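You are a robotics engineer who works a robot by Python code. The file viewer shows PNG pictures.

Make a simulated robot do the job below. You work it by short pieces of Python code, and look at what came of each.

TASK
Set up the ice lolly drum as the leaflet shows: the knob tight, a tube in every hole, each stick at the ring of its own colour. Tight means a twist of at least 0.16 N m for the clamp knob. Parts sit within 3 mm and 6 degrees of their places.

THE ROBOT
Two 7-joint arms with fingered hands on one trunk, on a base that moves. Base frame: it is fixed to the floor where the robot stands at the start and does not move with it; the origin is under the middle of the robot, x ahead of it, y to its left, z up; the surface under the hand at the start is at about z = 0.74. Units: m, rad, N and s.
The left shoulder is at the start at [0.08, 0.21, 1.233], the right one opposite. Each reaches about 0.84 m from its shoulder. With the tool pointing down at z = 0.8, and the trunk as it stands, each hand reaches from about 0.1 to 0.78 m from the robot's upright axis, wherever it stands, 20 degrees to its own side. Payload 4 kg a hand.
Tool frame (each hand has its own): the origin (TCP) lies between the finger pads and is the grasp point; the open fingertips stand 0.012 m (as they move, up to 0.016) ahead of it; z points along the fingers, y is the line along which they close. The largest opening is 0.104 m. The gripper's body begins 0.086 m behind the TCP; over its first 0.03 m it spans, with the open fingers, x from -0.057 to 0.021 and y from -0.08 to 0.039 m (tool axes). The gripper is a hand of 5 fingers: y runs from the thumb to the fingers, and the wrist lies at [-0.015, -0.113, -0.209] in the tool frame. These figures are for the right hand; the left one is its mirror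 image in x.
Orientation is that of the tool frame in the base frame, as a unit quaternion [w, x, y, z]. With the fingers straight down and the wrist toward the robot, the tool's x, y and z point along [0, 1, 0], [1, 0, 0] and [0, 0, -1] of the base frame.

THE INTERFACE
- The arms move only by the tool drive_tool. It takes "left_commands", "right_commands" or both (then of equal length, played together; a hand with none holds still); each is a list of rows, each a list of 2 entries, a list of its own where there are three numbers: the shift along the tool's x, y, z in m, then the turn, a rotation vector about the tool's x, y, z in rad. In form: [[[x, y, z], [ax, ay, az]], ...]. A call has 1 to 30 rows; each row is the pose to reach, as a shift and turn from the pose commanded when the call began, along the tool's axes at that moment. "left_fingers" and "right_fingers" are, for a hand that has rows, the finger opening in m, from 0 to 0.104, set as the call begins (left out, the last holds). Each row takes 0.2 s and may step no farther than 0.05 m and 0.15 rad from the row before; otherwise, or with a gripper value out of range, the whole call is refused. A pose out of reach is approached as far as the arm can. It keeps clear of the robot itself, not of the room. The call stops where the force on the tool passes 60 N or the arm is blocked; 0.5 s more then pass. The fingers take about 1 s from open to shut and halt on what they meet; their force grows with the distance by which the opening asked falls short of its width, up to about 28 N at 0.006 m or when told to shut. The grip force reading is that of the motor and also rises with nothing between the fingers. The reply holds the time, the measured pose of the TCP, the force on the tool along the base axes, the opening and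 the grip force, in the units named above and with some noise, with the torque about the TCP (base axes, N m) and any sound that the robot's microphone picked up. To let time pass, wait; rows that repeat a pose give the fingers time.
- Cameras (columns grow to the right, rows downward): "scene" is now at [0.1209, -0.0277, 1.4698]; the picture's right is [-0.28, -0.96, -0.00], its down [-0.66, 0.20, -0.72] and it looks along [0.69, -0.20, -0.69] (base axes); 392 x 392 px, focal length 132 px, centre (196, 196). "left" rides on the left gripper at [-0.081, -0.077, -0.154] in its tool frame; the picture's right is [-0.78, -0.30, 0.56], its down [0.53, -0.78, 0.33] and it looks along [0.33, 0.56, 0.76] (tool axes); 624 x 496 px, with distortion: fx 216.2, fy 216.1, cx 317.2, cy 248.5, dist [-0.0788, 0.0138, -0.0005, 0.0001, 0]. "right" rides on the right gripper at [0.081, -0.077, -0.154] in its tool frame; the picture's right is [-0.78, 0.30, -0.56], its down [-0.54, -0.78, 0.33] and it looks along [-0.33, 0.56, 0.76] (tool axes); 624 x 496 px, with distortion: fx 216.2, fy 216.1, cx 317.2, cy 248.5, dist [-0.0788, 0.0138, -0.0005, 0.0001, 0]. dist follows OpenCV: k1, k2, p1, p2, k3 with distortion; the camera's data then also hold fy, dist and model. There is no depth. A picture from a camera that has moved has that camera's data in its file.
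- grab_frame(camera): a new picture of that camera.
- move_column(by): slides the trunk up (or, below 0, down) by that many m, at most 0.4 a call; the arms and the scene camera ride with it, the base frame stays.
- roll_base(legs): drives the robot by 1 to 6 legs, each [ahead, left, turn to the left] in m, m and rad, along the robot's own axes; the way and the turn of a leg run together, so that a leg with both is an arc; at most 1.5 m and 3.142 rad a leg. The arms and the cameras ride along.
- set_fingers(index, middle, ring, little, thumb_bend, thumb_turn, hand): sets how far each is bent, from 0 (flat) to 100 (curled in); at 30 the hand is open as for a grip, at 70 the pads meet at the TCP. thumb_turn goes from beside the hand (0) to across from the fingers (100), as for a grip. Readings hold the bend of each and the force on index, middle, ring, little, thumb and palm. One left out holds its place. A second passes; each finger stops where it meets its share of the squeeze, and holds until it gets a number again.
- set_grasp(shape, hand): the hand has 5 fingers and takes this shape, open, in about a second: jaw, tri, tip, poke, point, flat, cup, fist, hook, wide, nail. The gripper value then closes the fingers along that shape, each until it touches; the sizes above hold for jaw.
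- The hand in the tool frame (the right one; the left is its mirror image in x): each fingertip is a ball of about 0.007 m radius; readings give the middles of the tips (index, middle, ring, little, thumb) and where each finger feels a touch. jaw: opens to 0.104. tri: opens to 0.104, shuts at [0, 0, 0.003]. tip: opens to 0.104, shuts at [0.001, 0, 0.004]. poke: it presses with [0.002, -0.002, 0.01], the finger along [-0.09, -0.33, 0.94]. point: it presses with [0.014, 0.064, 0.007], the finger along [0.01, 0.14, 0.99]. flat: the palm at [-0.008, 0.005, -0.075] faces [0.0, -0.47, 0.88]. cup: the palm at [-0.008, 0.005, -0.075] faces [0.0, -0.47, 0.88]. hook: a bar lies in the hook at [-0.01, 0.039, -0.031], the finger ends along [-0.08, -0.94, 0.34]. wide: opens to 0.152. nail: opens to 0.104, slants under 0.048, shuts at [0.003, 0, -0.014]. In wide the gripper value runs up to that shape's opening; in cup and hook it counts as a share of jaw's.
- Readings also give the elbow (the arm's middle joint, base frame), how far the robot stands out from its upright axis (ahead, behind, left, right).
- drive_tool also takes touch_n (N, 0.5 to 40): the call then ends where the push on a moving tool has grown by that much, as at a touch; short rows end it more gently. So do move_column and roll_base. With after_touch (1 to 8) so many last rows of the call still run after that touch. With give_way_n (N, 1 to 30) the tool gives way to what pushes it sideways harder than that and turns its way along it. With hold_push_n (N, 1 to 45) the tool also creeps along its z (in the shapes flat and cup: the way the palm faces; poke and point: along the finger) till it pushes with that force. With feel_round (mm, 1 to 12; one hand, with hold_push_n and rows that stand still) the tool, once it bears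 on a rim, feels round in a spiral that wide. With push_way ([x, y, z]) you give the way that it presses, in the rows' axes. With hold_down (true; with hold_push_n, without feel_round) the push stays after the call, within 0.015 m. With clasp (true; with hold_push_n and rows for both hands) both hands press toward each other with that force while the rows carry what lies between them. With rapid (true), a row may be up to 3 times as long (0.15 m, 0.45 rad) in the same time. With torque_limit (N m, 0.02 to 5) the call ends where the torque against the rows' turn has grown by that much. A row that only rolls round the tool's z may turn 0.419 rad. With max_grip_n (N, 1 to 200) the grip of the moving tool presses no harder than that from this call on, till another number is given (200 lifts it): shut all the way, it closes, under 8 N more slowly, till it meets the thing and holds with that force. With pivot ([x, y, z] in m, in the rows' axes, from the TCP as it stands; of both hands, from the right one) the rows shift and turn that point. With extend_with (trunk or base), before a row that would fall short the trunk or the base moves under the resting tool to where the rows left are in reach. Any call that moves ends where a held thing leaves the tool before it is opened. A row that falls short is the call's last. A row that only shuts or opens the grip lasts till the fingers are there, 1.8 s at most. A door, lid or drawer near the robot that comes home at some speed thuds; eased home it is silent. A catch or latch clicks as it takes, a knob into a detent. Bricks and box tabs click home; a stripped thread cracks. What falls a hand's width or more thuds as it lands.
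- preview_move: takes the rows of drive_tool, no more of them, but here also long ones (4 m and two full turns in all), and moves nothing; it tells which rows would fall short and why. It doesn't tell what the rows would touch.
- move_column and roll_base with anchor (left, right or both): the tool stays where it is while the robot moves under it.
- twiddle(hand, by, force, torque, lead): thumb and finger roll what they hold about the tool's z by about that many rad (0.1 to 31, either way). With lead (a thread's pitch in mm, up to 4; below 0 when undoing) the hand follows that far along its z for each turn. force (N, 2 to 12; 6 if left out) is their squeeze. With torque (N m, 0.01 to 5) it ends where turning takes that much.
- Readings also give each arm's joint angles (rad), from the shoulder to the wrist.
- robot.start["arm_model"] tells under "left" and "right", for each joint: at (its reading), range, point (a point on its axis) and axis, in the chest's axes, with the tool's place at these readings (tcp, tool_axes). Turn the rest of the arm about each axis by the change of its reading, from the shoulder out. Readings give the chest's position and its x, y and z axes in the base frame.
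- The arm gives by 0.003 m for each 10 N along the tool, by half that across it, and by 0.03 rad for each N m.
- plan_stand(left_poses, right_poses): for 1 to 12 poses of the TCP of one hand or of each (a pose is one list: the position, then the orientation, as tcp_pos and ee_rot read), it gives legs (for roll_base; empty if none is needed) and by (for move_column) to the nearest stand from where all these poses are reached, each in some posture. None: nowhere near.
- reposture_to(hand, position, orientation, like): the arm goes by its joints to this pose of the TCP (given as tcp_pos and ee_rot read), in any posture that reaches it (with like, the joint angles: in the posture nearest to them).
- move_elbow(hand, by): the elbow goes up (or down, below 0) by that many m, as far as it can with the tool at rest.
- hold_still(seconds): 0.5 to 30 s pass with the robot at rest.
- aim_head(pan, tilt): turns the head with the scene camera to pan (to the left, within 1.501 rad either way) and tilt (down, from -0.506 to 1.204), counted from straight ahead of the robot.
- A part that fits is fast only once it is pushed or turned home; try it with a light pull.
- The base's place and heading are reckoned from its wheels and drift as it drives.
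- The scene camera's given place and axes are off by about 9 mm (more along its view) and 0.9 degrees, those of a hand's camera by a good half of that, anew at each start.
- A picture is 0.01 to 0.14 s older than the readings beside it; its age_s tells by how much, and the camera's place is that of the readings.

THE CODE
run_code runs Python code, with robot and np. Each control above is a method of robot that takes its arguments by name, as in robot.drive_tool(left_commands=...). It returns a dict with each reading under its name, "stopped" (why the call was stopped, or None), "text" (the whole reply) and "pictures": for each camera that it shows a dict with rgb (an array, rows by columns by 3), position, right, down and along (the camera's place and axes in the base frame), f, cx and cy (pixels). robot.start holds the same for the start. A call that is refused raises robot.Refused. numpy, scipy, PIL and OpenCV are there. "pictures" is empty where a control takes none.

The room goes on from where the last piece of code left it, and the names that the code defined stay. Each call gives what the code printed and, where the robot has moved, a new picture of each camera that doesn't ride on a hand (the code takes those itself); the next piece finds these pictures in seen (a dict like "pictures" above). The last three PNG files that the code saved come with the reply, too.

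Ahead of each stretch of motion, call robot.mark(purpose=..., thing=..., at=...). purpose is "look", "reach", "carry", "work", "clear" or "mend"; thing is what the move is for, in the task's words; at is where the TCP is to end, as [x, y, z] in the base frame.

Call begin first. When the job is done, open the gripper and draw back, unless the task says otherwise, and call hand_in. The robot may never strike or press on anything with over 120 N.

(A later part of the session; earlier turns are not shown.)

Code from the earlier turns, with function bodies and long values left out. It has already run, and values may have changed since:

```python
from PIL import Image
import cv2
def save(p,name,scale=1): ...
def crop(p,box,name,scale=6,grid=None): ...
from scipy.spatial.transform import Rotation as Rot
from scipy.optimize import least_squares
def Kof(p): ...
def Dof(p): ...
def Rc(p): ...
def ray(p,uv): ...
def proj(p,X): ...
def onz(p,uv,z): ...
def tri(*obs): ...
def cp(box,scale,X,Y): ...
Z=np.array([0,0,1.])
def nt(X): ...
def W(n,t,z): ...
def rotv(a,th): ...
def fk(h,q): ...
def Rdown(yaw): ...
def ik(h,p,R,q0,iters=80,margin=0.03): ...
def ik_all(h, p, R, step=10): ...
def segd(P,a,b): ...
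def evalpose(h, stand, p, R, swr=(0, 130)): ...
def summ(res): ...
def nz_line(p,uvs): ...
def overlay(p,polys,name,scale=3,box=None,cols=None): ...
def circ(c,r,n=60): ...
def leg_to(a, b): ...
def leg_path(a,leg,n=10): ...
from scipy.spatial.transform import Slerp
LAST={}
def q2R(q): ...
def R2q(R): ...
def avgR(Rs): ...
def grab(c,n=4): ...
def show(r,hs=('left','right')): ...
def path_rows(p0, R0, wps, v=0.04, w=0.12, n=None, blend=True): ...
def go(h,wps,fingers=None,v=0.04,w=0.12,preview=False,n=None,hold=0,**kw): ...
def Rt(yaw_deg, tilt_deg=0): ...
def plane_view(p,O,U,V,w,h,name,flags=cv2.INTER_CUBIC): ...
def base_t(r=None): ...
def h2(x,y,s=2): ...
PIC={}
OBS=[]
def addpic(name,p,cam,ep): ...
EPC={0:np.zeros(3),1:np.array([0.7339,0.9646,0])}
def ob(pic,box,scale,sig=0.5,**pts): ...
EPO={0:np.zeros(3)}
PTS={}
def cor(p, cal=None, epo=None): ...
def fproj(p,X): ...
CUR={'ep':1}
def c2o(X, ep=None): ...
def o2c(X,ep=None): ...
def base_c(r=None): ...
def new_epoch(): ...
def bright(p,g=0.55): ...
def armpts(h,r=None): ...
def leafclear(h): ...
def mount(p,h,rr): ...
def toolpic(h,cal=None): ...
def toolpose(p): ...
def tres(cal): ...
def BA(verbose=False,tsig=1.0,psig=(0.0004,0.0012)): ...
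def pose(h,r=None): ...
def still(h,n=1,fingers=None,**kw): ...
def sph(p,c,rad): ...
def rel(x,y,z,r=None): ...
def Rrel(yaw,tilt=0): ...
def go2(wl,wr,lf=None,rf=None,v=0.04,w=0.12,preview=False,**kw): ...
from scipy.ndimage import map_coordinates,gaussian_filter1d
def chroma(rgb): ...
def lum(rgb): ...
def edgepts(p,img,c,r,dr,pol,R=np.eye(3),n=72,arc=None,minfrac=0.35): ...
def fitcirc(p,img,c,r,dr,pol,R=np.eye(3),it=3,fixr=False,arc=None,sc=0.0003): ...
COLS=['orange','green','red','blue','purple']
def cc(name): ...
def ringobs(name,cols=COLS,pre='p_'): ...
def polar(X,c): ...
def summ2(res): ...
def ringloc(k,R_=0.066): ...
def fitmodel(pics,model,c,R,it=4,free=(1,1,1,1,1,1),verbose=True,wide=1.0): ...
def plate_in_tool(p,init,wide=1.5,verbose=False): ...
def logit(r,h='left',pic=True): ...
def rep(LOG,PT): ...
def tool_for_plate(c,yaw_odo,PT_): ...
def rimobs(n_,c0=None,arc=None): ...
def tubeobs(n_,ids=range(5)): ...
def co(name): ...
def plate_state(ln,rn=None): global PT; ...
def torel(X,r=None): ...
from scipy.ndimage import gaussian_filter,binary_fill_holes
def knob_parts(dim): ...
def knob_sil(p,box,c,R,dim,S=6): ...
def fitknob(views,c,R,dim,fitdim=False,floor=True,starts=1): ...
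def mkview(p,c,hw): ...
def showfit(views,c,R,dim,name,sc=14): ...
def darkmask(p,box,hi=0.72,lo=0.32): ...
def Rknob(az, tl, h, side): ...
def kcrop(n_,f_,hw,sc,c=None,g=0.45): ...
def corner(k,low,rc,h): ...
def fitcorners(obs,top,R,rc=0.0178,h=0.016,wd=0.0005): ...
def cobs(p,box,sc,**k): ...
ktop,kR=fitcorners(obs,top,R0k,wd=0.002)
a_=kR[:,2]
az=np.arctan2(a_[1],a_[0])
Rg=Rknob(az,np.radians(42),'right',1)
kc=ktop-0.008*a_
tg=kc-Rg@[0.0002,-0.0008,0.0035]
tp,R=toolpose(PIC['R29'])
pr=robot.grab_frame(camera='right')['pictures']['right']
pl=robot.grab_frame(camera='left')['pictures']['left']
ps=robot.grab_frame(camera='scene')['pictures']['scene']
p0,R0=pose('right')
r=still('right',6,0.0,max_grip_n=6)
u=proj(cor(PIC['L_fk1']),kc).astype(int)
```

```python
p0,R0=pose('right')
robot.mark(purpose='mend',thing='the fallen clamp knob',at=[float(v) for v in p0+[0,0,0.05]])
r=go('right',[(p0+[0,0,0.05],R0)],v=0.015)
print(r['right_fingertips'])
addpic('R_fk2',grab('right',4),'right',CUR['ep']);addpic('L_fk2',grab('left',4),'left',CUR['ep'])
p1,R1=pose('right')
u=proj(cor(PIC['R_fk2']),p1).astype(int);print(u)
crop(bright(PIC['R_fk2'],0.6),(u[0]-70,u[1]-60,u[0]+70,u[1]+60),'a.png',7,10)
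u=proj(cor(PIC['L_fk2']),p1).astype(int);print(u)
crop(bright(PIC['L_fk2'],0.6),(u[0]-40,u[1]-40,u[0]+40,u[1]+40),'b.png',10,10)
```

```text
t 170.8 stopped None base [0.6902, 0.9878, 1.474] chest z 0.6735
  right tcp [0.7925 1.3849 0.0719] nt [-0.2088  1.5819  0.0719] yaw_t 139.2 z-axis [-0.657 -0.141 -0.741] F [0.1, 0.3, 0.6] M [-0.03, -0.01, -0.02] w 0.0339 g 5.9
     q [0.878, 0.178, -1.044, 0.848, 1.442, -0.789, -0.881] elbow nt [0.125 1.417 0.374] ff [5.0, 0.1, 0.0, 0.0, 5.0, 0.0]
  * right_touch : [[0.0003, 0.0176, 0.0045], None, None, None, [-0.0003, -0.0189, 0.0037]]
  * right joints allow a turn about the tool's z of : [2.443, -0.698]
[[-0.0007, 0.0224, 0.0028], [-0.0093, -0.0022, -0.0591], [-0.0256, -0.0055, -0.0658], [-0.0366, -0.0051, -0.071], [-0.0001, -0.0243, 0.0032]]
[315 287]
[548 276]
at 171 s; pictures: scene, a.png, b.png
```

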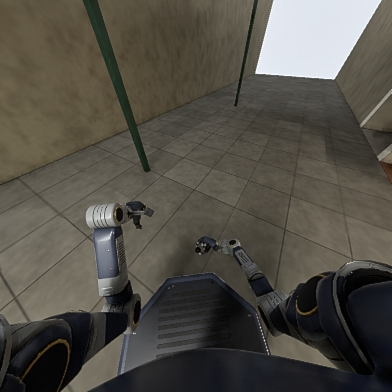

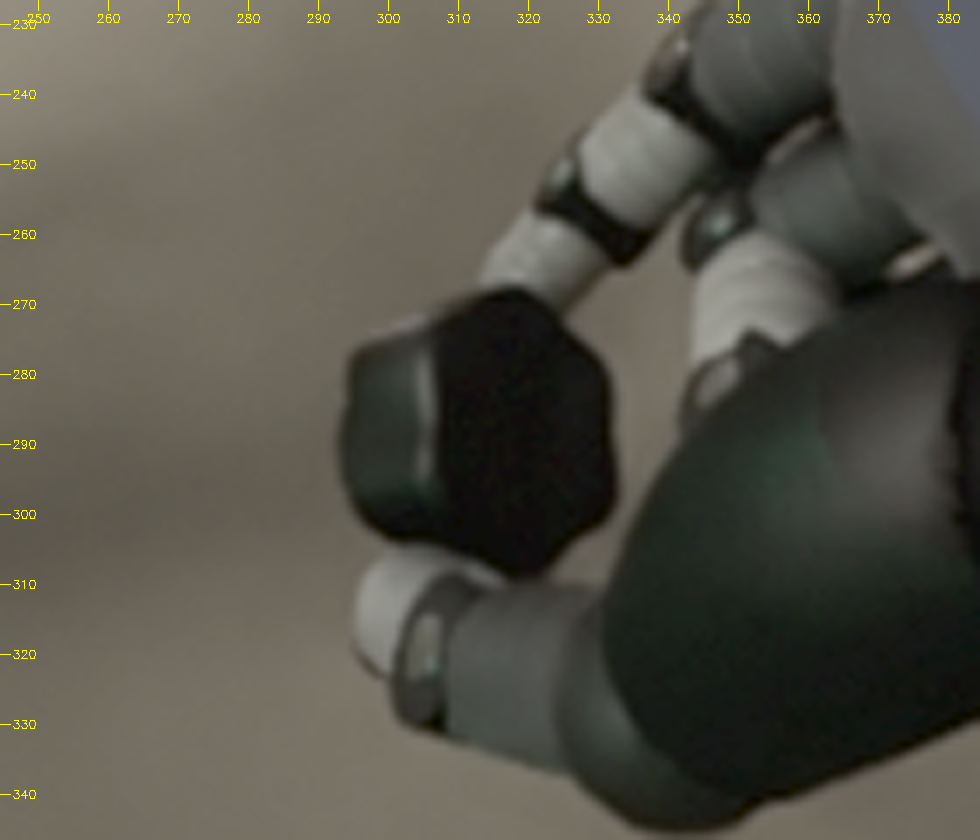

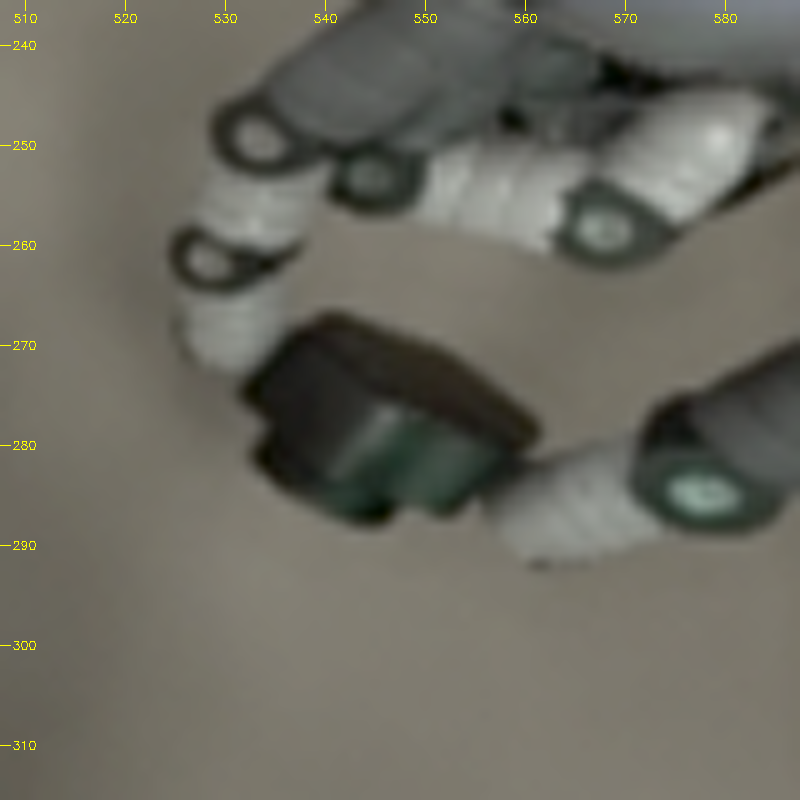

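```python
pR=co('R_fk2');pL=co('L_fk2');p1,R1=toolpose(PIC['R_fk2'])
c0=kc+(p1-np.array([0.7922,1.3863,0.022]))
DIM=(0.0180,0.0155,0.0155,0.0105,0.008)
views=[mkview(pR,c0,30),mkview(pL,c0,22)]
showfit(views,c0,kR,DIM,'a.png')
```

```text
at 171 s; pictures: a.png
```

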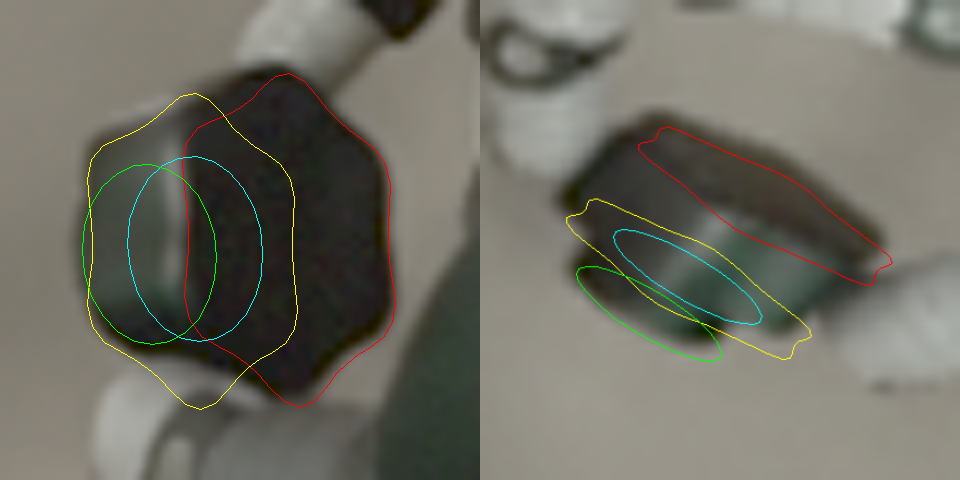

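```python
def sil_boundary(p,box,c,R,dim,S=10):
    # boundary points (3D model points) on the silhouette with outward normals in the picture
    x0,y0,x1,y1=box;im=np.zeros(((y1-y0)*S,(x1-x0)*S),np.uint8);P3=[]
    for A,B in knob_parts(dim):
        ua=(fproj(p,c+A@R.T)-[x0,y0]+0.5)*S-0.5;ub=(fproj(p,c+B@R.T)-[x0,y0]+0.5)*S-0.5
        ua=np.round(ua*16).astype(np.int32);ub=np.round(ub*16).astype(np.int32)
        cv2.fillPoly(im,[ua],255,cv2.LINE_8,4);cv2.fillPoly(im,[ub],255,cv2.LINE_8,4)
        for i in range(len(ua)): cv2.fillConvexPoly(im,np.array([ua[i-1],ua[i],ub[i],ub[i-1]]),255,cv2.LINE_8,4)
        for s in np.linspace(0,1,7): P3.append(A*(1-s)+B*s)
    P3=np.concatenate(P3);uv=(fproj(p,c+P3@R.T)-[x0,y0]+0.5)*S-0.5
    dt=cv2.distanceTransform(im,cv2.DIST_L2,5);g=gaussian_filter(im.astype(float),S*0.7);gy,gx=np.gradient(g)
    d=map_coordinates(dt,[uv[:,1],uv[:,0]],order=1);k=d<0.17*S
    nrm=-np.c_[map_coordinates(gx,[uv[k,1],uv[k,0]],order=1),map_coordinates(gy,[uv[k,1],uv[k,0]],order=1)];nrm/=np.linalg.norm(nrm,axis=1)[:,None]+1e-9
    return P3[k],nrm
def fitsil(ps,c,R,dim,offs=None,prior=None,it=5,rng=2.5,free=(1,1,1,1,1,1),minc=12):
    # ps: pictures in one frame; offs[i]: sd (px) of a free shift in picture i
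    c=np.array(c,float);offs=offs or [0.01]*len(ps);sh=np.zeros((len(ps),2));free=np.array(free,bool)
    for k in range(it):
        data=[]
        for i,p in enumerate(ps):
            u=fproj(p,c[None])[0].round().astype(int);hw=int(0.036*p['f']/((c-p['position'])@p['along'])*1.5);box=(u[0]-hw,u[1]-hw,u[0]+hw,u[1]+hw)
            X,N=sil_boundary(p,box,c,R,dim);uv=fproj(p,c+X@R.T)+sh[i];img=p['rgb'].astype(float).mean(2)
            s=np.linspace(-rng,rng,41)*(1 if k<2 else 0.7);pts=uv[:,None]+s[None,:,None]*N[:,None]
            v=map_coordinates(img,[pts[...,1],pts[...,0]],order=3,mode='nearest');g=gaussian_filter1d(v,2,axis=1,order=1,mode='nearest');j=g.argmax(1)
            ok=(j>2)&(j<38)&(v[:,-1]-v[:,0]>minc)
            data.append((X[ok],N[ok],uv[ok]+s[j[ok],None]*N[ok]))
        def f(y):
            x=np.zeros(6);x[free]=y[:free.sum()];o=y[free.sum():-len(ps)].reshape(-1,2);gr=y[-len(ps):]
            R2=Rot.from_rotvec(x[3:]).as_matrix()@R;c2=c+x[:3];r=[]
            for i,(p,(X,N,E)) in enumerate(zip(ps,data)):
                r.append((((fproj(p,c2+X@R2.T)+o[i]-E)*N).sum(1)+gr[i])/0.5);r.append(o[i]/offs[i]);r.append([gr[i]/0.1])
            if prior:r.append(prior(c2,R2))
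            return np.concatenate(r)
        s=least_squares(f,np.r_[np.zeros(free.sum()),sh.ravel(),np.zeros(len(ps))],loss='cauchy',x_scale=np.r_[np.array([.001]*3+[.05]*3)[free],np.ones(3*len(ps))])
        x=np.zeros(6);x[free]=s.x[:free.sum()];c=c+x[:3];R=Rot.from_rotvec(x[3:]).as_matrix()@R;sh=s.x[free.sum():-len(ps)].reshape(-1,2)
    print('n',[len(d[0]) for d in data],'med px',np.median(np.abs(s.fun)).round(2)*0.5,'shift',sh.round(1).tolist(),'grow',s.x[-len(ps):].round(2))
    return c,R
def intool(p,pt,Rt_):
    q=dict(p);q['position']=Rt_.T@(p['position']-pt)
    for k in['right','down','along']:q[k]=Rt_.T@p[k]
    return q
tR=intool(pR,p1,R1);tL=intool(pL,p1,R1)
ck=R1.T@(c0-p1);Rk=R1.T@kR;print(ck,Rk[:,2])
def pri(c,R):
    m=np.array([-0.0003,-0.0009,0.003]);d=m-c;d=d-R[:,2]*(d@R[:,2]);return d/0.0001
for pr_ in [None,pri]:
    c_,R_=fitsil([tR,tL],ck,Rk,DIM,offs=[0.01 if pr_ is None else 0.3,3 if pr_ else 0.01],prior=pr_)
    print(c_.round(4),R_[:,2].round(3),'tip of neck',(c_-R_[:,2]*0.01575).round(4))
showfit([mkview(tR,c_,30),mkview(tL,c_,22)],c_,R_,DIM,'a.png')
```

```text
[-0.0013 -0.0004  0.0044] [-0.2021  0.0012 -0.9794]
n [60, 55] med px 0.415 shift [[-0.0, 0.0], [-0.0, -0.0]] grow [0.02 0.11]
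[0.0001 0.0001 0.0029] [-0.082 -0.077 -0.994] tip of neck [0.0014 0.0014 0.0186]
n [56, 65] med px 0.21 shift [[-0.1, -0.9], [-1.8, -1.7]] grow [0.31 0.22]
[-0.0003 -0.0009  0.0031] [-0.16   0.072 -0.985] tip of neck [ 0.0022 -0.002   0.0186]
at 171 s; pictures: a.png
```

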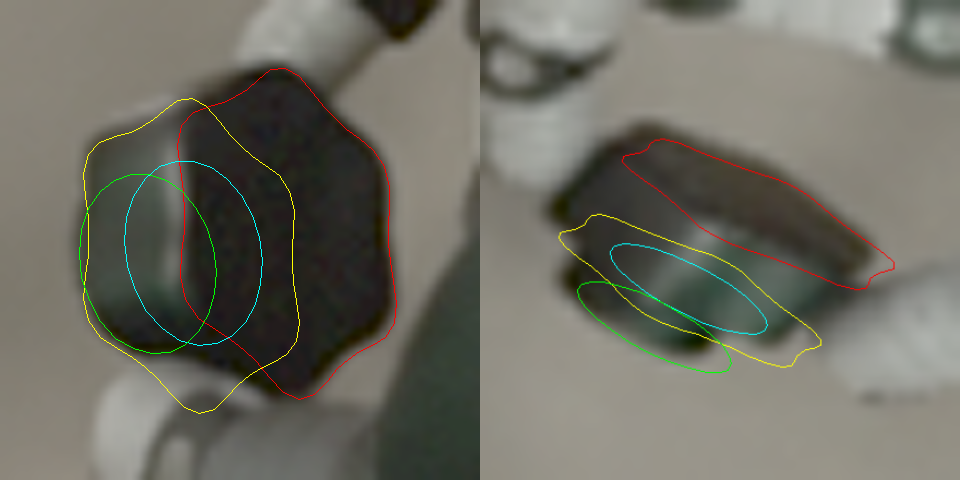

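```python
KAX=np.array([-0.18,0.02,-0.983]);KAX/=np.linalg.norm(KAX);KC=np.array([-0.0003,-0.0009,0.0032])
def align(a,b):
    v=np.cross(a,b);return rotv(v,np.arctan2(np.linalg.norm(v),a@b))
RAL=align(KAX,np.array([0,0,-1.]))
cz=LAST['r']['chest position'][2]
Pc=rel(0.46,-0.19,cz-0.26);Rc_=Rrel(15)@RAL
print(Rc_@KAX, torel(pose('right')[0]))
p0,R0=pose('right')
mid=(rel(0.45,-0.12,0.2),Slerp([0,1],Rot.from_matrix([R0,Rc_]))(0.4).as_matrix())
go('right',[mid,(Pc,Rc_)],preview=True)
print(base_c(),EPO,EPC)
```

```text
[0. 0. 1.] [ 0.4057 -0.0635  0.0707]
12 every row is in reach
right fingertips at the last pose, as now bent (base frame): [[0.92, 1.451, 0.412], [0.922, 1.424, 0.474], [0.937, 1.424, 0.484], [0.947, 1.426, 0.491], [0.928, 1.404, 0.411]]
[-0.0644  1.2037  2.1739] {0: array([0., 0., 0.]), 1: array([-0.0131, -0.0123,  0.0085]), 2: array([-0.017 , -0.0081,  0.0137]), 3: array([-0.0121, -0.0072,  0.0118]), 4: array([ 0.03  , -0.0302,  0.0489]), 5: array([ 0.0316, -0.0243,  0.0489]), 6: array([-0.0099, -0.0009,  0.0489]), 7: array([-0.012 ,  0.0087,  0.0489])} {0: array([0., 0., 0.]), 1: array([0.7339, 0.9646, 0.    ]), 2: array([1.2542, 0.8507, 0.    ]), 3: array([1.0965, 0.6844, 0.    ]), 4: array([-0.1111,  0.1835,  0.    ]), 5: array([-0.0082,  0.1132,  0.    ]), 6: array([0.4933, 0.9515, 0.    ]), 7: array([0.69  , 0.9878, 0.    ])}
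at 171 s; pictures: scene
```

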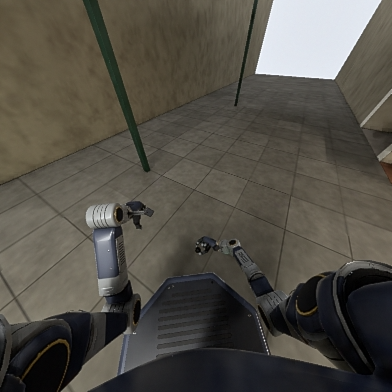

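```python
robot.mark(purpose='mend',thing='the fallen clamp knob',at=[float(v) for v in Pc+[0,0,1.36-cz]])
r=go('right',[mid,(Pc,Rc_)],v=0.035,w=0.1)
if r['stopped'] is None and r['right_gripper_width']>0.03:
    r=show(robot.move_column(by=0.4),('right',))
    r=show(robot.move_column(by=float(1.36-r['chest position'][2])))
addpic('R_fk3',grab('right',4),'right',CUR['ep'])
p1,R1=pose('right')
u=proj(cor(PIC['R_fk3']),p1).astype(int);print(u)
crop(bright(PIC['R_fk3'],0.6),(u[0]-70,u[1]-60,u[0]+70,u[1]+60),'a.png',7,10)
save(PIC['R_fk3'],'b.png') if False else Image.fromarray(PIC['R_fk3']['rgb']).save('b.png')
```

```text
t 173.7 stopped None base [0.6902, 0.9878, 1.474] chest z 0.6737
  right tcp [0.9226 1.4304 0.415 ] nt [-0.1329  1.6969  0.415 ] yaw_t 137.0 z-axis [ 0.176  0.051 -0.983] F [-0.2, -0.2, 0.3] M [-0.04, -0.03, 0.0] w 0.0344 g 5.8
     q [0.808, 0.59, -1.058, 2.07, 0.307, -1.658, 0.164] elbow nt [0.149 1.53  0.42 ] ff [5.6, 0.0, 0.1, 0.1, 5.5, 0.0]
  * right_touch : [[-0.0011, 0.0177, 0.0037], None, None, None, [-0.0004, -0.0192, 0.0031]]
  * right joints allow a turn about the tool's z of : [0.873, -3.665]
t 179.1 stopped None base [0.6902, 0.9878, 1.474] chest z 1.074
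  right tcp [0.9245 1.4296 0.8156] nt [-0.1309  1.6974  0.8156] yaw_t 137.0 z-axis [ 0.176  0.051 -0.983] F [-0.1, 0.0, 0.4] M [0.0, 0.02, -0.05] w 0.0344 g 5.7
     q [0.812, 0.59, -1.061, 2.073, 0.309, -1.662, 0.166] elbow nt [0.147 1.531 0.82 ] ff [5.4, 0.0, 0.0, 0.0, 5.6, 0.0]
  * right_touch : [[0.0001, 0.0177, 0.004], None, None, None, [0.0018, -0.0193, 0.0029]]
t 183.2 stopped None base [0.6902, 0.9878, 1.474] chest z 1.3579
  left tcp [0.5439 1.459  1.0758] nt [-0.4515  1.4902  1.0758] yaw_t 121.6 z-axis [-0.004 -0.002 -1.   ] F [-0.2, -0.1, 0.5] M [-0.01, 0.03, -0.02] w 0.0599 g 0.1
     q [-0.012, 0.272, 0.019, 2.073, -0.002, -1.7, -0.012] elbow nt [-0.299  1.211  1.066] ff [0.0, 0.1, 0.0, 0.0, 0.0, 0.1]
  right tcp [0.925  1.4311 1.1015] nt [-0.1314  1.6989  1.1015] yaw_t 137.0 z-axis [ 0.176  0.051 -0.983] F [-0.5, 0.4, -0.2] M [-0.03, 0.01, 0.0] w 0.0344 g 6.1
     q [0.808, 0.597, -1.056, 2.072, 0.314, -1.665, 0.166] elbow nt [0.149 1.531 1.102] ff [5.5, 0.1, 0.0, 0.0, 5.4, 0.0]
  * right_touch : [[0.0, 0.0181, 0.0037], None, None, None, [0.0011, -0.0182, 0.0035]]
[315 287]
at 183 s; pictures: scene, a.png, b.png
```

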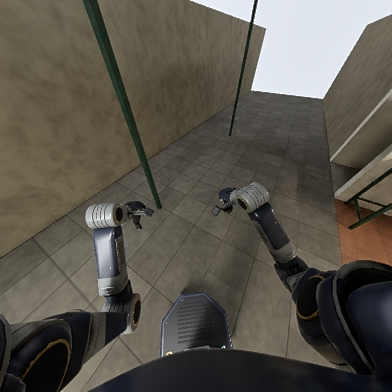

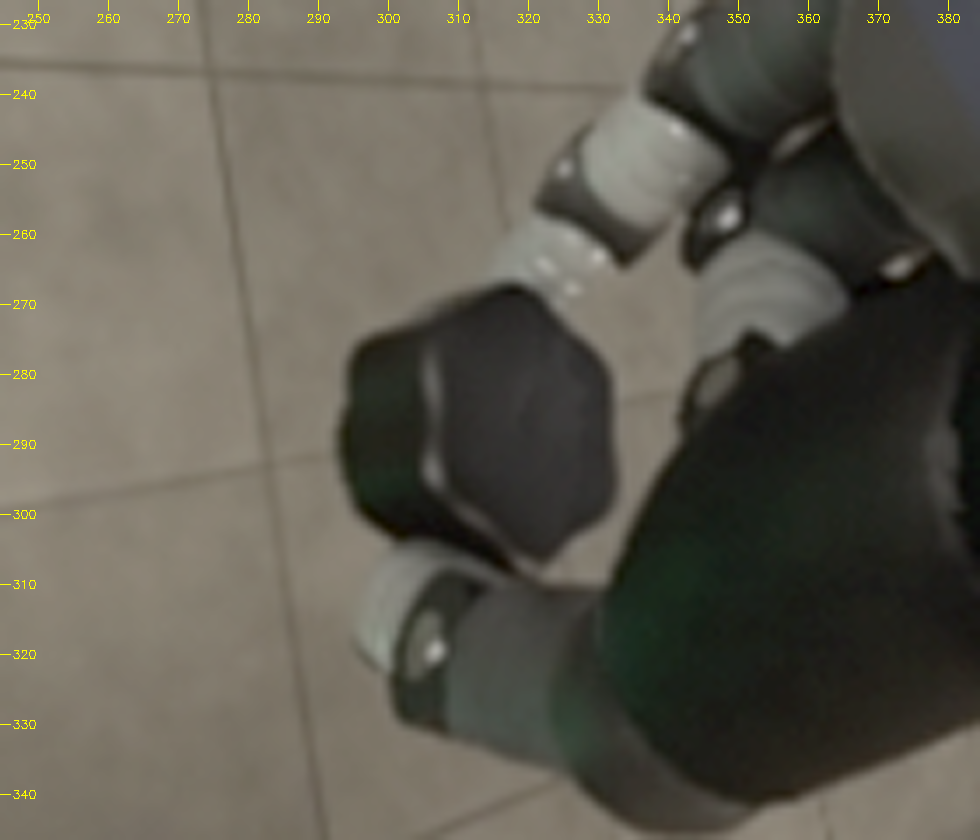

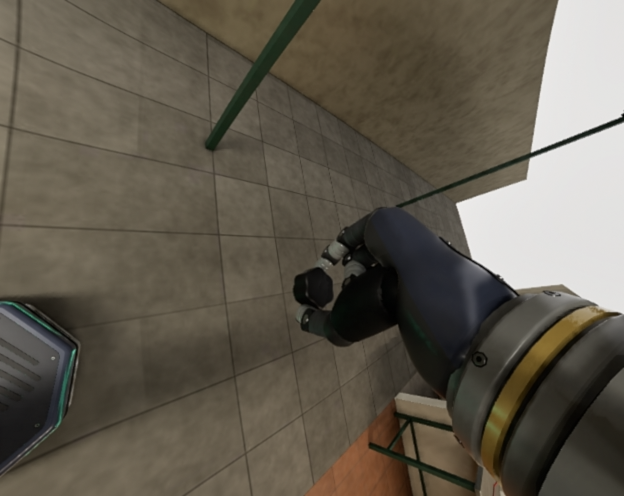

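```python
a=base_c();b=np.array([-0.13,0.48,1.25]);c=np.array([0.0,0.10,0.08])
legs=[leg_to(a,b),leg_to(b,c)];print(np.round(legs,3))
for s,l in zip([a,b],legs):
    for q in leg_path(s,l,6):
        f=lambda x,y:(q[:2]+rotv(Z,q[2])[:2,:2]@[x,y]).round(2)
        print(q.round(2),'leg1 %.2f leg2 %.2f'%(np.linalg.norm(q[:2]-[0.34,0.87]),np.linalg.norm(q[:2]-[0.33,-0.28])),'R',f(0.46,-0.19),'Rel',f(0.15,-0.36),'L',f(0.47,0.19))
```

```text
[[-0.733  0.173 -0.924]
 [-0.14  -0.402 -1.17 ]]
[-0.03  1.08  2.02] leg1 0.43 leg2 1.41 R [-0.06  1.58] Rel [0.23 1.38] L [-0.4   1.42]
[-0.01  0.96  1.87] leg1 0.36 leg2 1.29 R [0.04 1.45] Rel [0.29 1.21] L [-0.33  1.35]
[-0.01  0.83  1.71] leg1 0.35 leg2 1.17 R [0.11 1.32] Rel [0.32 1.03] L [-0.27  1.27]
[-0.03  0.71  1.56] leg1 0.41 leg2 1.05 R [0.16 1.17] Rel [0.33 0.86] L [-0.22  1.18]
[-0.07  0.59  1.4 ] leg1 0.50 leg2 0.96 R [0.19 1.01] Rel [0.31 0.68] L [-0.18  1.09]
[-0.13  0.48  1.25] leg1 0.61 leg2 0.89 R [0.2  0.86] Rel [0.26 0.51] L [-0.16  0.99]
[-0.08  0.43  1.06] leg1 0.61 leg2 0.82 R [0.31 0.74] Rel [0.31 0.38] L [-0.01  0.93]
[-0.04  0.37  0.86] leg1 0.62 leg2 0.75 R [0.41 0.6 ] Rel [0.33 0.25] L [0.13 0.85]
[-0.01  0.31  0.66] leg1 0.66 leg2 0.68 R [0.47 0.44] Rel [0.33 0.12] L [0.24 0.75]
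[0.01 0.24 0.47] leg1 0.71 leg2 0.61 R [0.5  0.28] Rel [ 0.31 -0.01] L [0.34 0.62]
[0.01 0.17 0.28] leg1 0.77 leg2 0.55 R [0.51 0.11] Rel [ 0.25 -0.14] L [0.41 0.48]
[0.   0.1  0.08] leg1 0.84 leg2 0.50 R [ 0.47 -0.05] Rel [ 0.18 -0.25] L [0.45 0.33]
at 183 s; pictures: none, as the robot has not moved
```

```python
ps=grab('scene',1);print('post',nt(o2c(onz(cor(ps),np.array([159.,208.]),0.))))
b=np.array([-0.2,0.5,1.35]);legs=[leg_to(a,b),leg_to(b,c)];print(np.round(legs,3))
d=[np.linalg.norm(q[:2]-[0.34,0.87]) for s,l in zip([a,b],legs) for q in leg_path(s,l,12)];print(min(d))
robot.mark(purpose='mend',thing='the fallen clamp knob, back to the drum',at=[float(v) for v in c2o(W(0.47,-0.05,1.1))])
r=show(robot.roll_base(legs=legs));print(base_c())
```

```text
post [-1.1344  2.074   0.    ]
[[-0.684  0.275 -0.824]
 [-0.119 -0.464 -1.27 ]]
0.3901476532550995
t 190.2 stopped None base [0.035, 0.0951, -0.605] chest z 1.3584
  left tcp [ 0.5189 -0.0054  1.0792] nt [0.416  0.3102 1.0792] yaw_t 2.7 z-axis [ 0.003  0.006 -1.   ] F [-0.5, 0.2, -0.6] M [-0.02, 0.0, 0.03] w 0.0599 g 0.0
     q [-0.01, 0.272, 0.019, 2.075, -0.002, -1.702, -0.014] elbow nt [0.099 0.309 1.062] ff [0.0, 0.0, 0.0, 0.0, 0.1, 0.0]
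  right tcp [ 0.3112 -0.3253  1.102 ] nt [ 0.4447 -0.0702  1.102 ] yaw_t 18.4 z-axis [-0.038 -0.176 -0.984] F [-0.8, 0.2, 0.2] M [-0.02, -0.04, -0.03] w 0.0344 g 6.2
     q [0.806, 0.597, -1.056, 2.073, 0.314, -1.665, 0.168] elbow nt [ 0.162 -0.233  1.104] ff [5.2, 0.0, 0.0, 0.0, 5.2, 0.0]
  * right_touch : [[-0.0002, 0.018, 0.0035], None, None, None, [0.0015, -0.0175, 0.0027]]
  * cut short : leg 2
[0.0095 0.0988 0.0949]
at 190 s; pictures: scene
```

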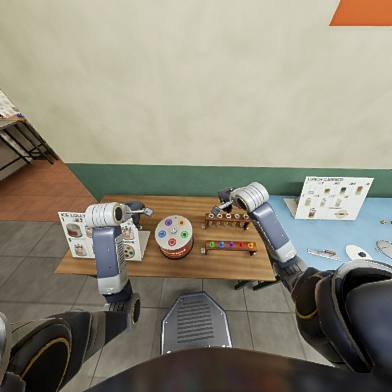

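```python
e=new_epoch();print(e)
addpic('S20',grab('scene',6),'scene',e);addpic('R20',grab('right',4),'right',e);addpic('L20',grab('left',4),'left',e)
pts=[PTS['q_'+k] for k in COLS]+[PTS['tube%d'%i] for i in range(5)]+[PTS[k] for k in ['sg','sb','sp','sr','so']]
overlay(cc('S20'),[[x] for x in pts],'a.png',7,(140,190,280,280))
overlay(cc('R20'),[[x] for x in pts],'b.png',2)
overlay(cc('L20'),[[x] for x in pts],'c.png',2)
print(list(PIC));print(list(PTS))
```

```text
8
['S0', 'S1', 'L0', 'R0', 'R1', 'S2', 'L2', 'R2', 'R3', 'L3', 'S3', 'R4', 'R5', 'R6', 'R7', 'L7', 'R8', 'L8', 'S8', 'L9', 'L10', 'L11', 'R12', 'L12', 'S12', 'L13', 'L14', 'L15', 'L16', 'L17', 'L20', 'R20', 'S20', 'L21', 'R21', 'S21', 'L22', 'R22', 'L23', 'R23', 'L24', 'R24', 'L25', 'R25', 'S25', 'L26', 'R26', 'R27', 'L28', 'R28', 'L29', 'R29', 'R_fk1', 'L_fk1', 'R_fk2', 'L_fk2', 'R_fk3']
['bolt1', 'bolt2', 'f_tile', 'f_wall', 'hub', 'knob', 'leafBL', 'leafBR', 'leafTL', 'leafTR', 'p_blue', 'p_green', 'p_orange', 'p_pin', 'p_purple', 'p_red', 'pinbase', 'rackA', 'rackB', 'rackC', 'rodbot', 'rodsh', 'srack', 'stripe', 't_BL', 't_FL', 't_flapL', 't_flapR', 'tab1', 'tab2', 'tube0', 'tube1', 'tube2', 'tube3', 'tube4', 'knobtop', 'held0', 'held1', 'held2', 'held3', 'held4', 'held5', 'label', 'rackD', 'sb', 'sg', 'so', 'sp', 'sr', 'srackB', 'rimc', 'q_orange', 'q_green', 'q_red', 'q_blue', 'q_purple']
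at 190 s; pictures: a.png, b.png, c.png
```

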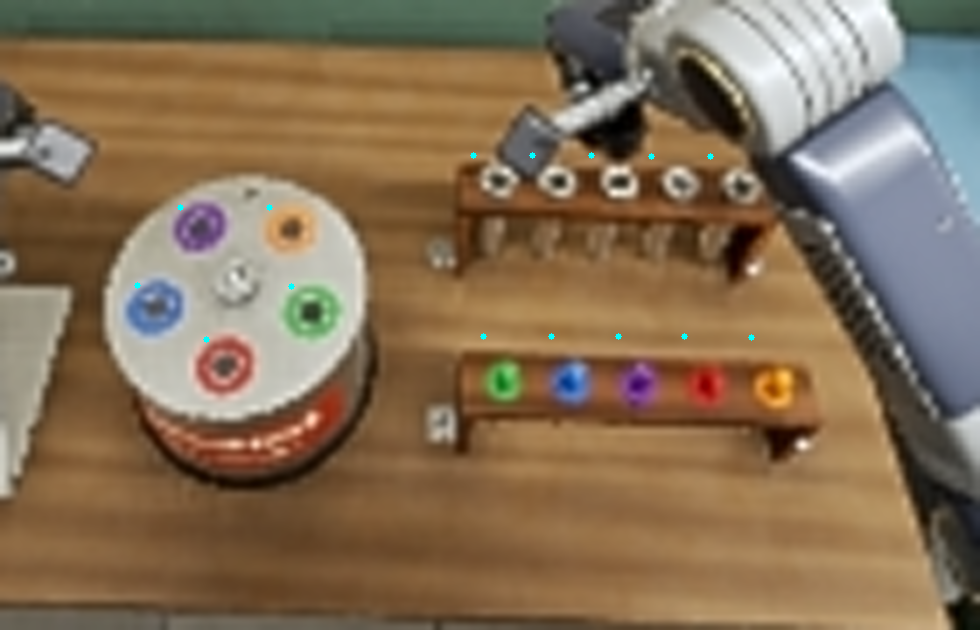

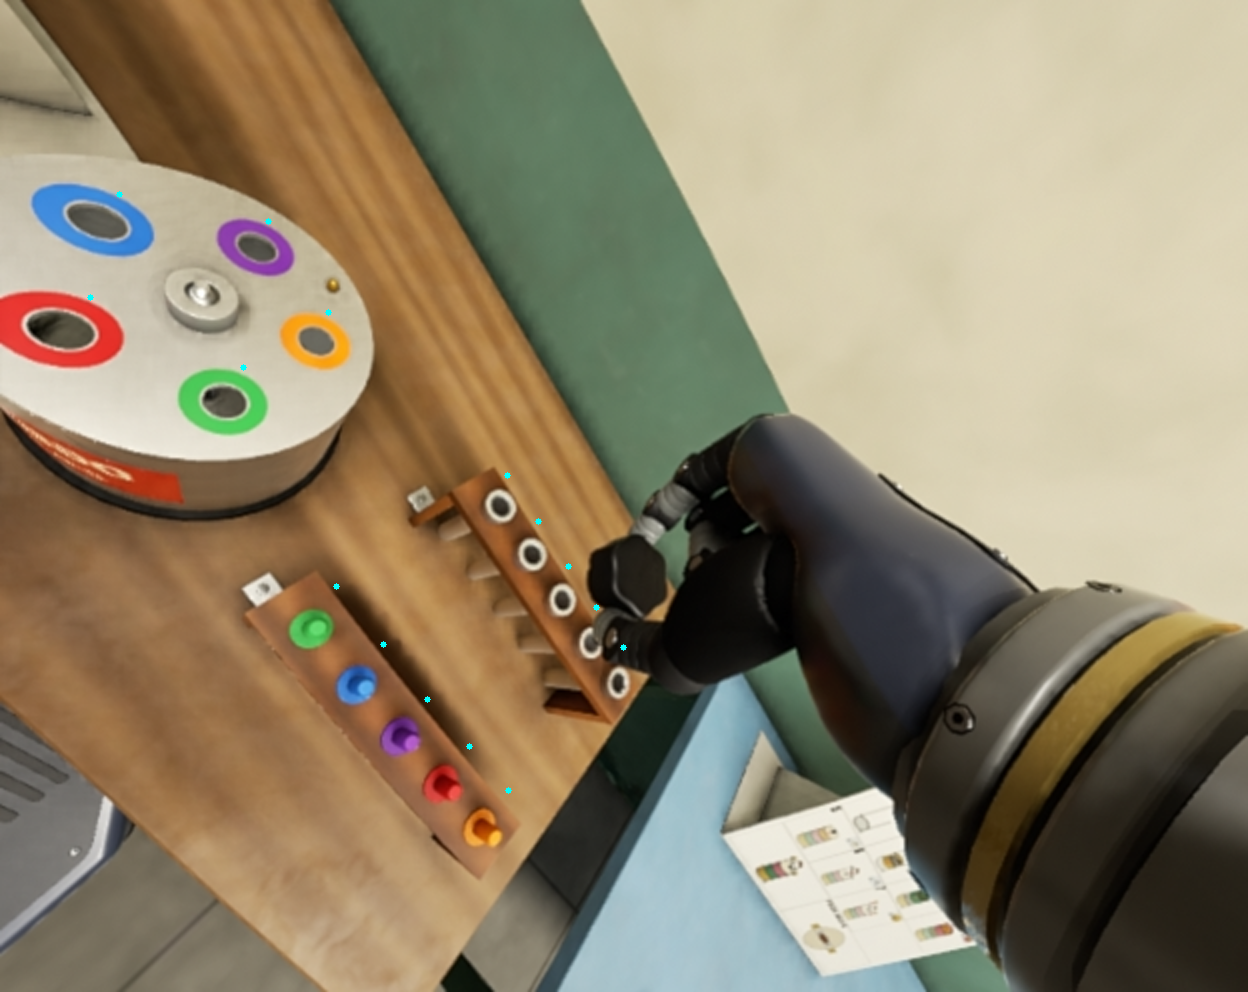

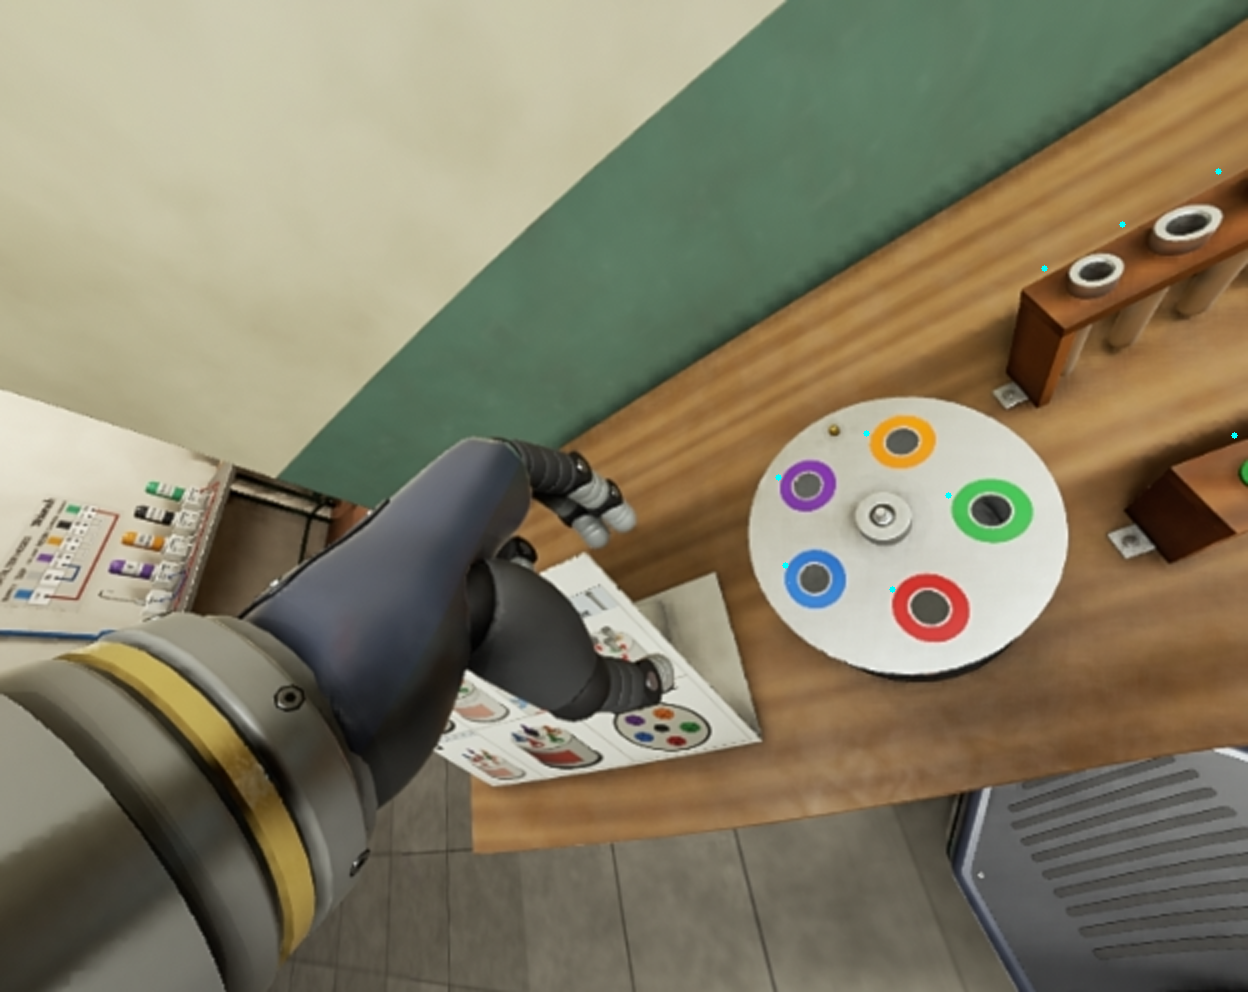

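```python
OBS[:]=[o for o in OBS if o[0] not in('S20','R20','L20')]
for c_ in 'SRL':
    p=PIC.pop(c_+'20');p['name']=c_+'40';p.pop('dp',None);PIC[c_+'40']=p
clk={'R40':dict(q_blue=(98,221),q_purple=(257,248),q_orange=(316,341),q_green=(225,401),q_red=(60,329),tube0=(500,506),tube1=(532,553),tube2=(562,599),tube4=(618,682)),
     'L40':dict(q_orange=(902,441),q_purple=(807,485),q_green=(991,510),q_blue=(814,579),q_red=(929,607),tube0=(1096,273),tube1=(1187,227))}
def f(x): return np.concatenate([fproj(cor(PIC[n],None,x),PTS[k][None])[0]-np.array(cp((0,0),2,*v)) for n in clk for k,v in clk[n].items()])
s=least_squares(f,EPO[e]);print(s.x,np.abs(s.fun).round(1));EPO[e]=s.x
for n in['R40','L40']: ringobs(n,COLS,'q_');tubeobs(n,[0,1,2,4] if n=='R40' else [0,1])
print(base_c())
```

```text
[ 0.0538 -0.0322  0.0737] [0.  0.5 0.4 0.7 0.  0.6 0.5 0.5 0.9 0.3 0.  0.3 0.2 0.3 0.  0.2 0.  0.2 0.  0.4 0.2 0.4 0.  0.3 0.3 0.  0.4 0.3 0.2 0.8 0.  1.3]
R40 orange [-0.6 -0.9] 22.7 72 0.1
R40 green [-0.7 -0.9] 22.7 72 0.06
R40 red [-0.6 -0.6] 22.5 55 0.09
R40 blue [-0.5 -0.5] 22.8 72 0.09
R40 purple [-0.3 -0.9] 22.4 72 0.09
R40 tube0 [-1. -1.  0.] 0.0093 72
R40 tube1 [-0.8 -1.   0. ] 0.0091 72
R40 tube2 [-0.9 -0.8  0. ] 0.0093 72
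R40 tube4 [-0.5 -0.4  0. ] 0.0089 72
L40 orange [ 0.2 -0.1] 22.6 72 0.12
L40 green [ 0.2 -0.2] 22.6 72 0.1
L40 red [ 0.1 -0.1] 22.3 72 0.08
L40 blue [ 0.2 -0.1] 22.6 72 0.08
L40 purple [ 0.3 -0.2] 22.3 72 0.09
L40 tube0 [0.3 0.4 0. ] 0.0092 67
L40 tube1 [0.3 0.4 0. ] 0.0093 68
[0.0325 0.1039 0.1197]
at 190 s; pictures: none, as the robot has not moved
```

```python
import time;t0=time.time();BA();print(time.time()-t0)
print(base_c())
TL,TR,BL,BR=[PTS['leaf'+k] for k in['TL','TR','BL','BR']]
for n in PIC:
    p=cc(n);c=np.array([TL,TR,BL,BR]);d=(c-p['position'])@p['along']
    if (d>0.05).all():
        uv=fproj(p,c);print(n,uv.round().astype(int).tolist(),round(cv2.contourArea(uv[[0,1,3,2]].astype(np.float32))))
```

```text
scene rot deg [0.32 0.48 0.18] pos mm [ 0.7 -3.8 -2.3] sd [0.11 0.1  0.08] [1.5 1.6 1.1]
left rot deg [ 0.38  0.66 -0.14] pos mm [ 2.  -6.1 -7.8] sd [0.07 0.06 0.06] [0.4 0.4 0.6]
right rot deg [-0.03  0.02 -0.39] pos mm [ 0.2 -0.3 -1.4] sd [0.06 0.07 0.06] [0.5 0.4 0.6]
{0: array([0., 0., 0.]), 1: array([-0.013 , -0.012 ,  0.0083]), 2: array([-0.0172, -0.0079,  0.014 ]), 3: array([-0.0121, -0.0074,  0.0118]), 5: array([ 0.0318, -0.0241,  0.0486]), 8: array([ 0.0543, -0.0312,  0.0735])} {'p': np.float64(0.7428882162048583), 'q': np.float64(0.8923248905036949), 't': np.float64(0.7399942371458701)}
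tips [[0.1, 0.2], [-0.6, 0.1], [-0.3, 1.0], [0.6, -2.2], [0.0, -0.2], [0.9, 1.3], [1.0, -0.1], [-0.1, 0.4], [0.1, 0.1], [-1.5, -3.1], [0.3, 0.0], [0.4, 1.0], [-0.3, 1.1], [-0.3, -0.0], [-0.5, 0.4], [-0.3, 0.4]]
L0 0.35 []; R0 0.28 []; S0 0.30 []; S1 0.42 []; R1 0.40 []; S2 0.25 []; L2 0.40 []; R2 0.53 []; R3 0.42 []; L3 0.47 []; S3 0.22 []; R4 0.16 []; L7 0.33 []; L8 0.67 [('t_flapL', [-1.3, 0.6]), ('t_BL', [-0.2, 1.2])]; R8 0.31 []; S8 0.44 []; L9 0.35 []; R21 0.86 [('tab2', [-1.3, -0.3]), ('srackB', [-2.2, 2.5])]; L21 0.46 [('srackB', [0.1, -1.3])]; L24 0.08 []; R24 0.07 []; L23 0.03 []; R40 0.08 []; L40 0.04 []; 
12.228553056716919
[0.0324 0.1049 0.1195]
S0 [[99, 175], [157, 193], [99, 219], [151, 241]] 2597
S1 [[227, 161], [266, 202], [205, 193], [229, 237]] 2281
L0 [[202, 162], [341, 110], [258, 249], [380, 264]] 16608
R0 [[-13243, -22499], [-3791, -5493], [-1843, -1809], [-579, -275]] 1682039
R1 [[131, -11], [203, 123], [37, 82], [78, 231]] 21052
S2 [[325, 237], [492, 287], [295, 295], [429, 352]] 11678
L2 [[577, -47], [76726, -78317], [616, 191], [3481, -1313]] 65775017
R2 [[316, 236], [444, 305], [234, 366], [377, 386]] 17559
R3 [[415, 430], [477, 346], [323, 523], [418, 415]] 859
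S3 [[285, 212], [321, 171], [288, 259], [319, 214]] 1499
R7 [[418, 438], [483, 348], [325, 515], [421, 413]] 1728
L7 [[2730, -1186], [1012, -443], [4970, -463], [1292, -266]] 1806733
R8 [[-222, 335], [287, 149], [129, 434], [278, 262]] 65467
L8 [[482, 331], [349, 154], [631, 347], [446, 195]] 15675
S8 [[182, 229], [198, 164], [214, 256], [218, 196]] 1914
R12 [[-206, 331], [287, 150], [129, 433], [278, 262]] 63204
S12 [[183, 229], [198, 164], [214, 256], [218, 196]] 1908
L21 [[187, 270], [273, 252], [249, 326], [346, 341]] 6729
R21 [[-1032994, -559749], [-321, -23], [-93065, -20217], [-357, 258]] 15542005243
S21 [[38, 217], [122, 212], [60, 263], [132, 257]] 3612
L22 [[157, 261], [202, 260], [229, 320], [310, 358]] 3317
R22 [[-1069255, -579122], [-325, -24], [-95057, -20635], [-360, 258]] 16427307552
L23 [[141, 257], [164, 251], [218, 319], [293, 360]] 2364
R23 [[-1069914, -579639], [-324, -24], [-94475, -20514], [-358, 258]] 16341186011
L24 [[143, 359], [256, 285], [235, 408], [353, 367]] 13026
R24 [[-1093434, -592068], [-326, -24], [-96152, -20861], [-360, 258]] 16992470139
S40 [[57, 212], [135, 215], [73, 257], [141, 260]] 3270
R40 [[-131178, -183202], [-92, -214], [-15673, -11499], [-210, 61]] 688796119
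L40 [[158, 338], [292, 276], [246, 393], [381, 370]] 13777
at 190 s; pictures: none, as the robot has not moved
```

```python
plane_view(cc('L0'),TL,TR-TL,BL-TL,1200,850,'a.png');plane_view(cc('R2'),TL,TR-TL,BL-TL,1200,850,'b.png')
p=cc('L40');u=fproj(p,PTS['rodsh'][None])[0].astype(int);crop(p,(u[0]-25,u[1]-25,u[0]+25,u[1]+25),'a1.png',12)
p=cc('R40');u=fproj(p,PTS['rodsh'][None])[0].astype(int);crop(p,(u[0]-25,u[1]-25,u[0]+25,u[1]+25),'a2.png',12)
Image.fromarray(np.concatenate([np.array(Image.open(f_)) for f_ in['a1.png','a2.png']],1)).save('c.png')
import os;os.remove('a1.png');os.remove('a2.png')
```

```text
at 190 s; pictures: a.png, b.png, c.png
```

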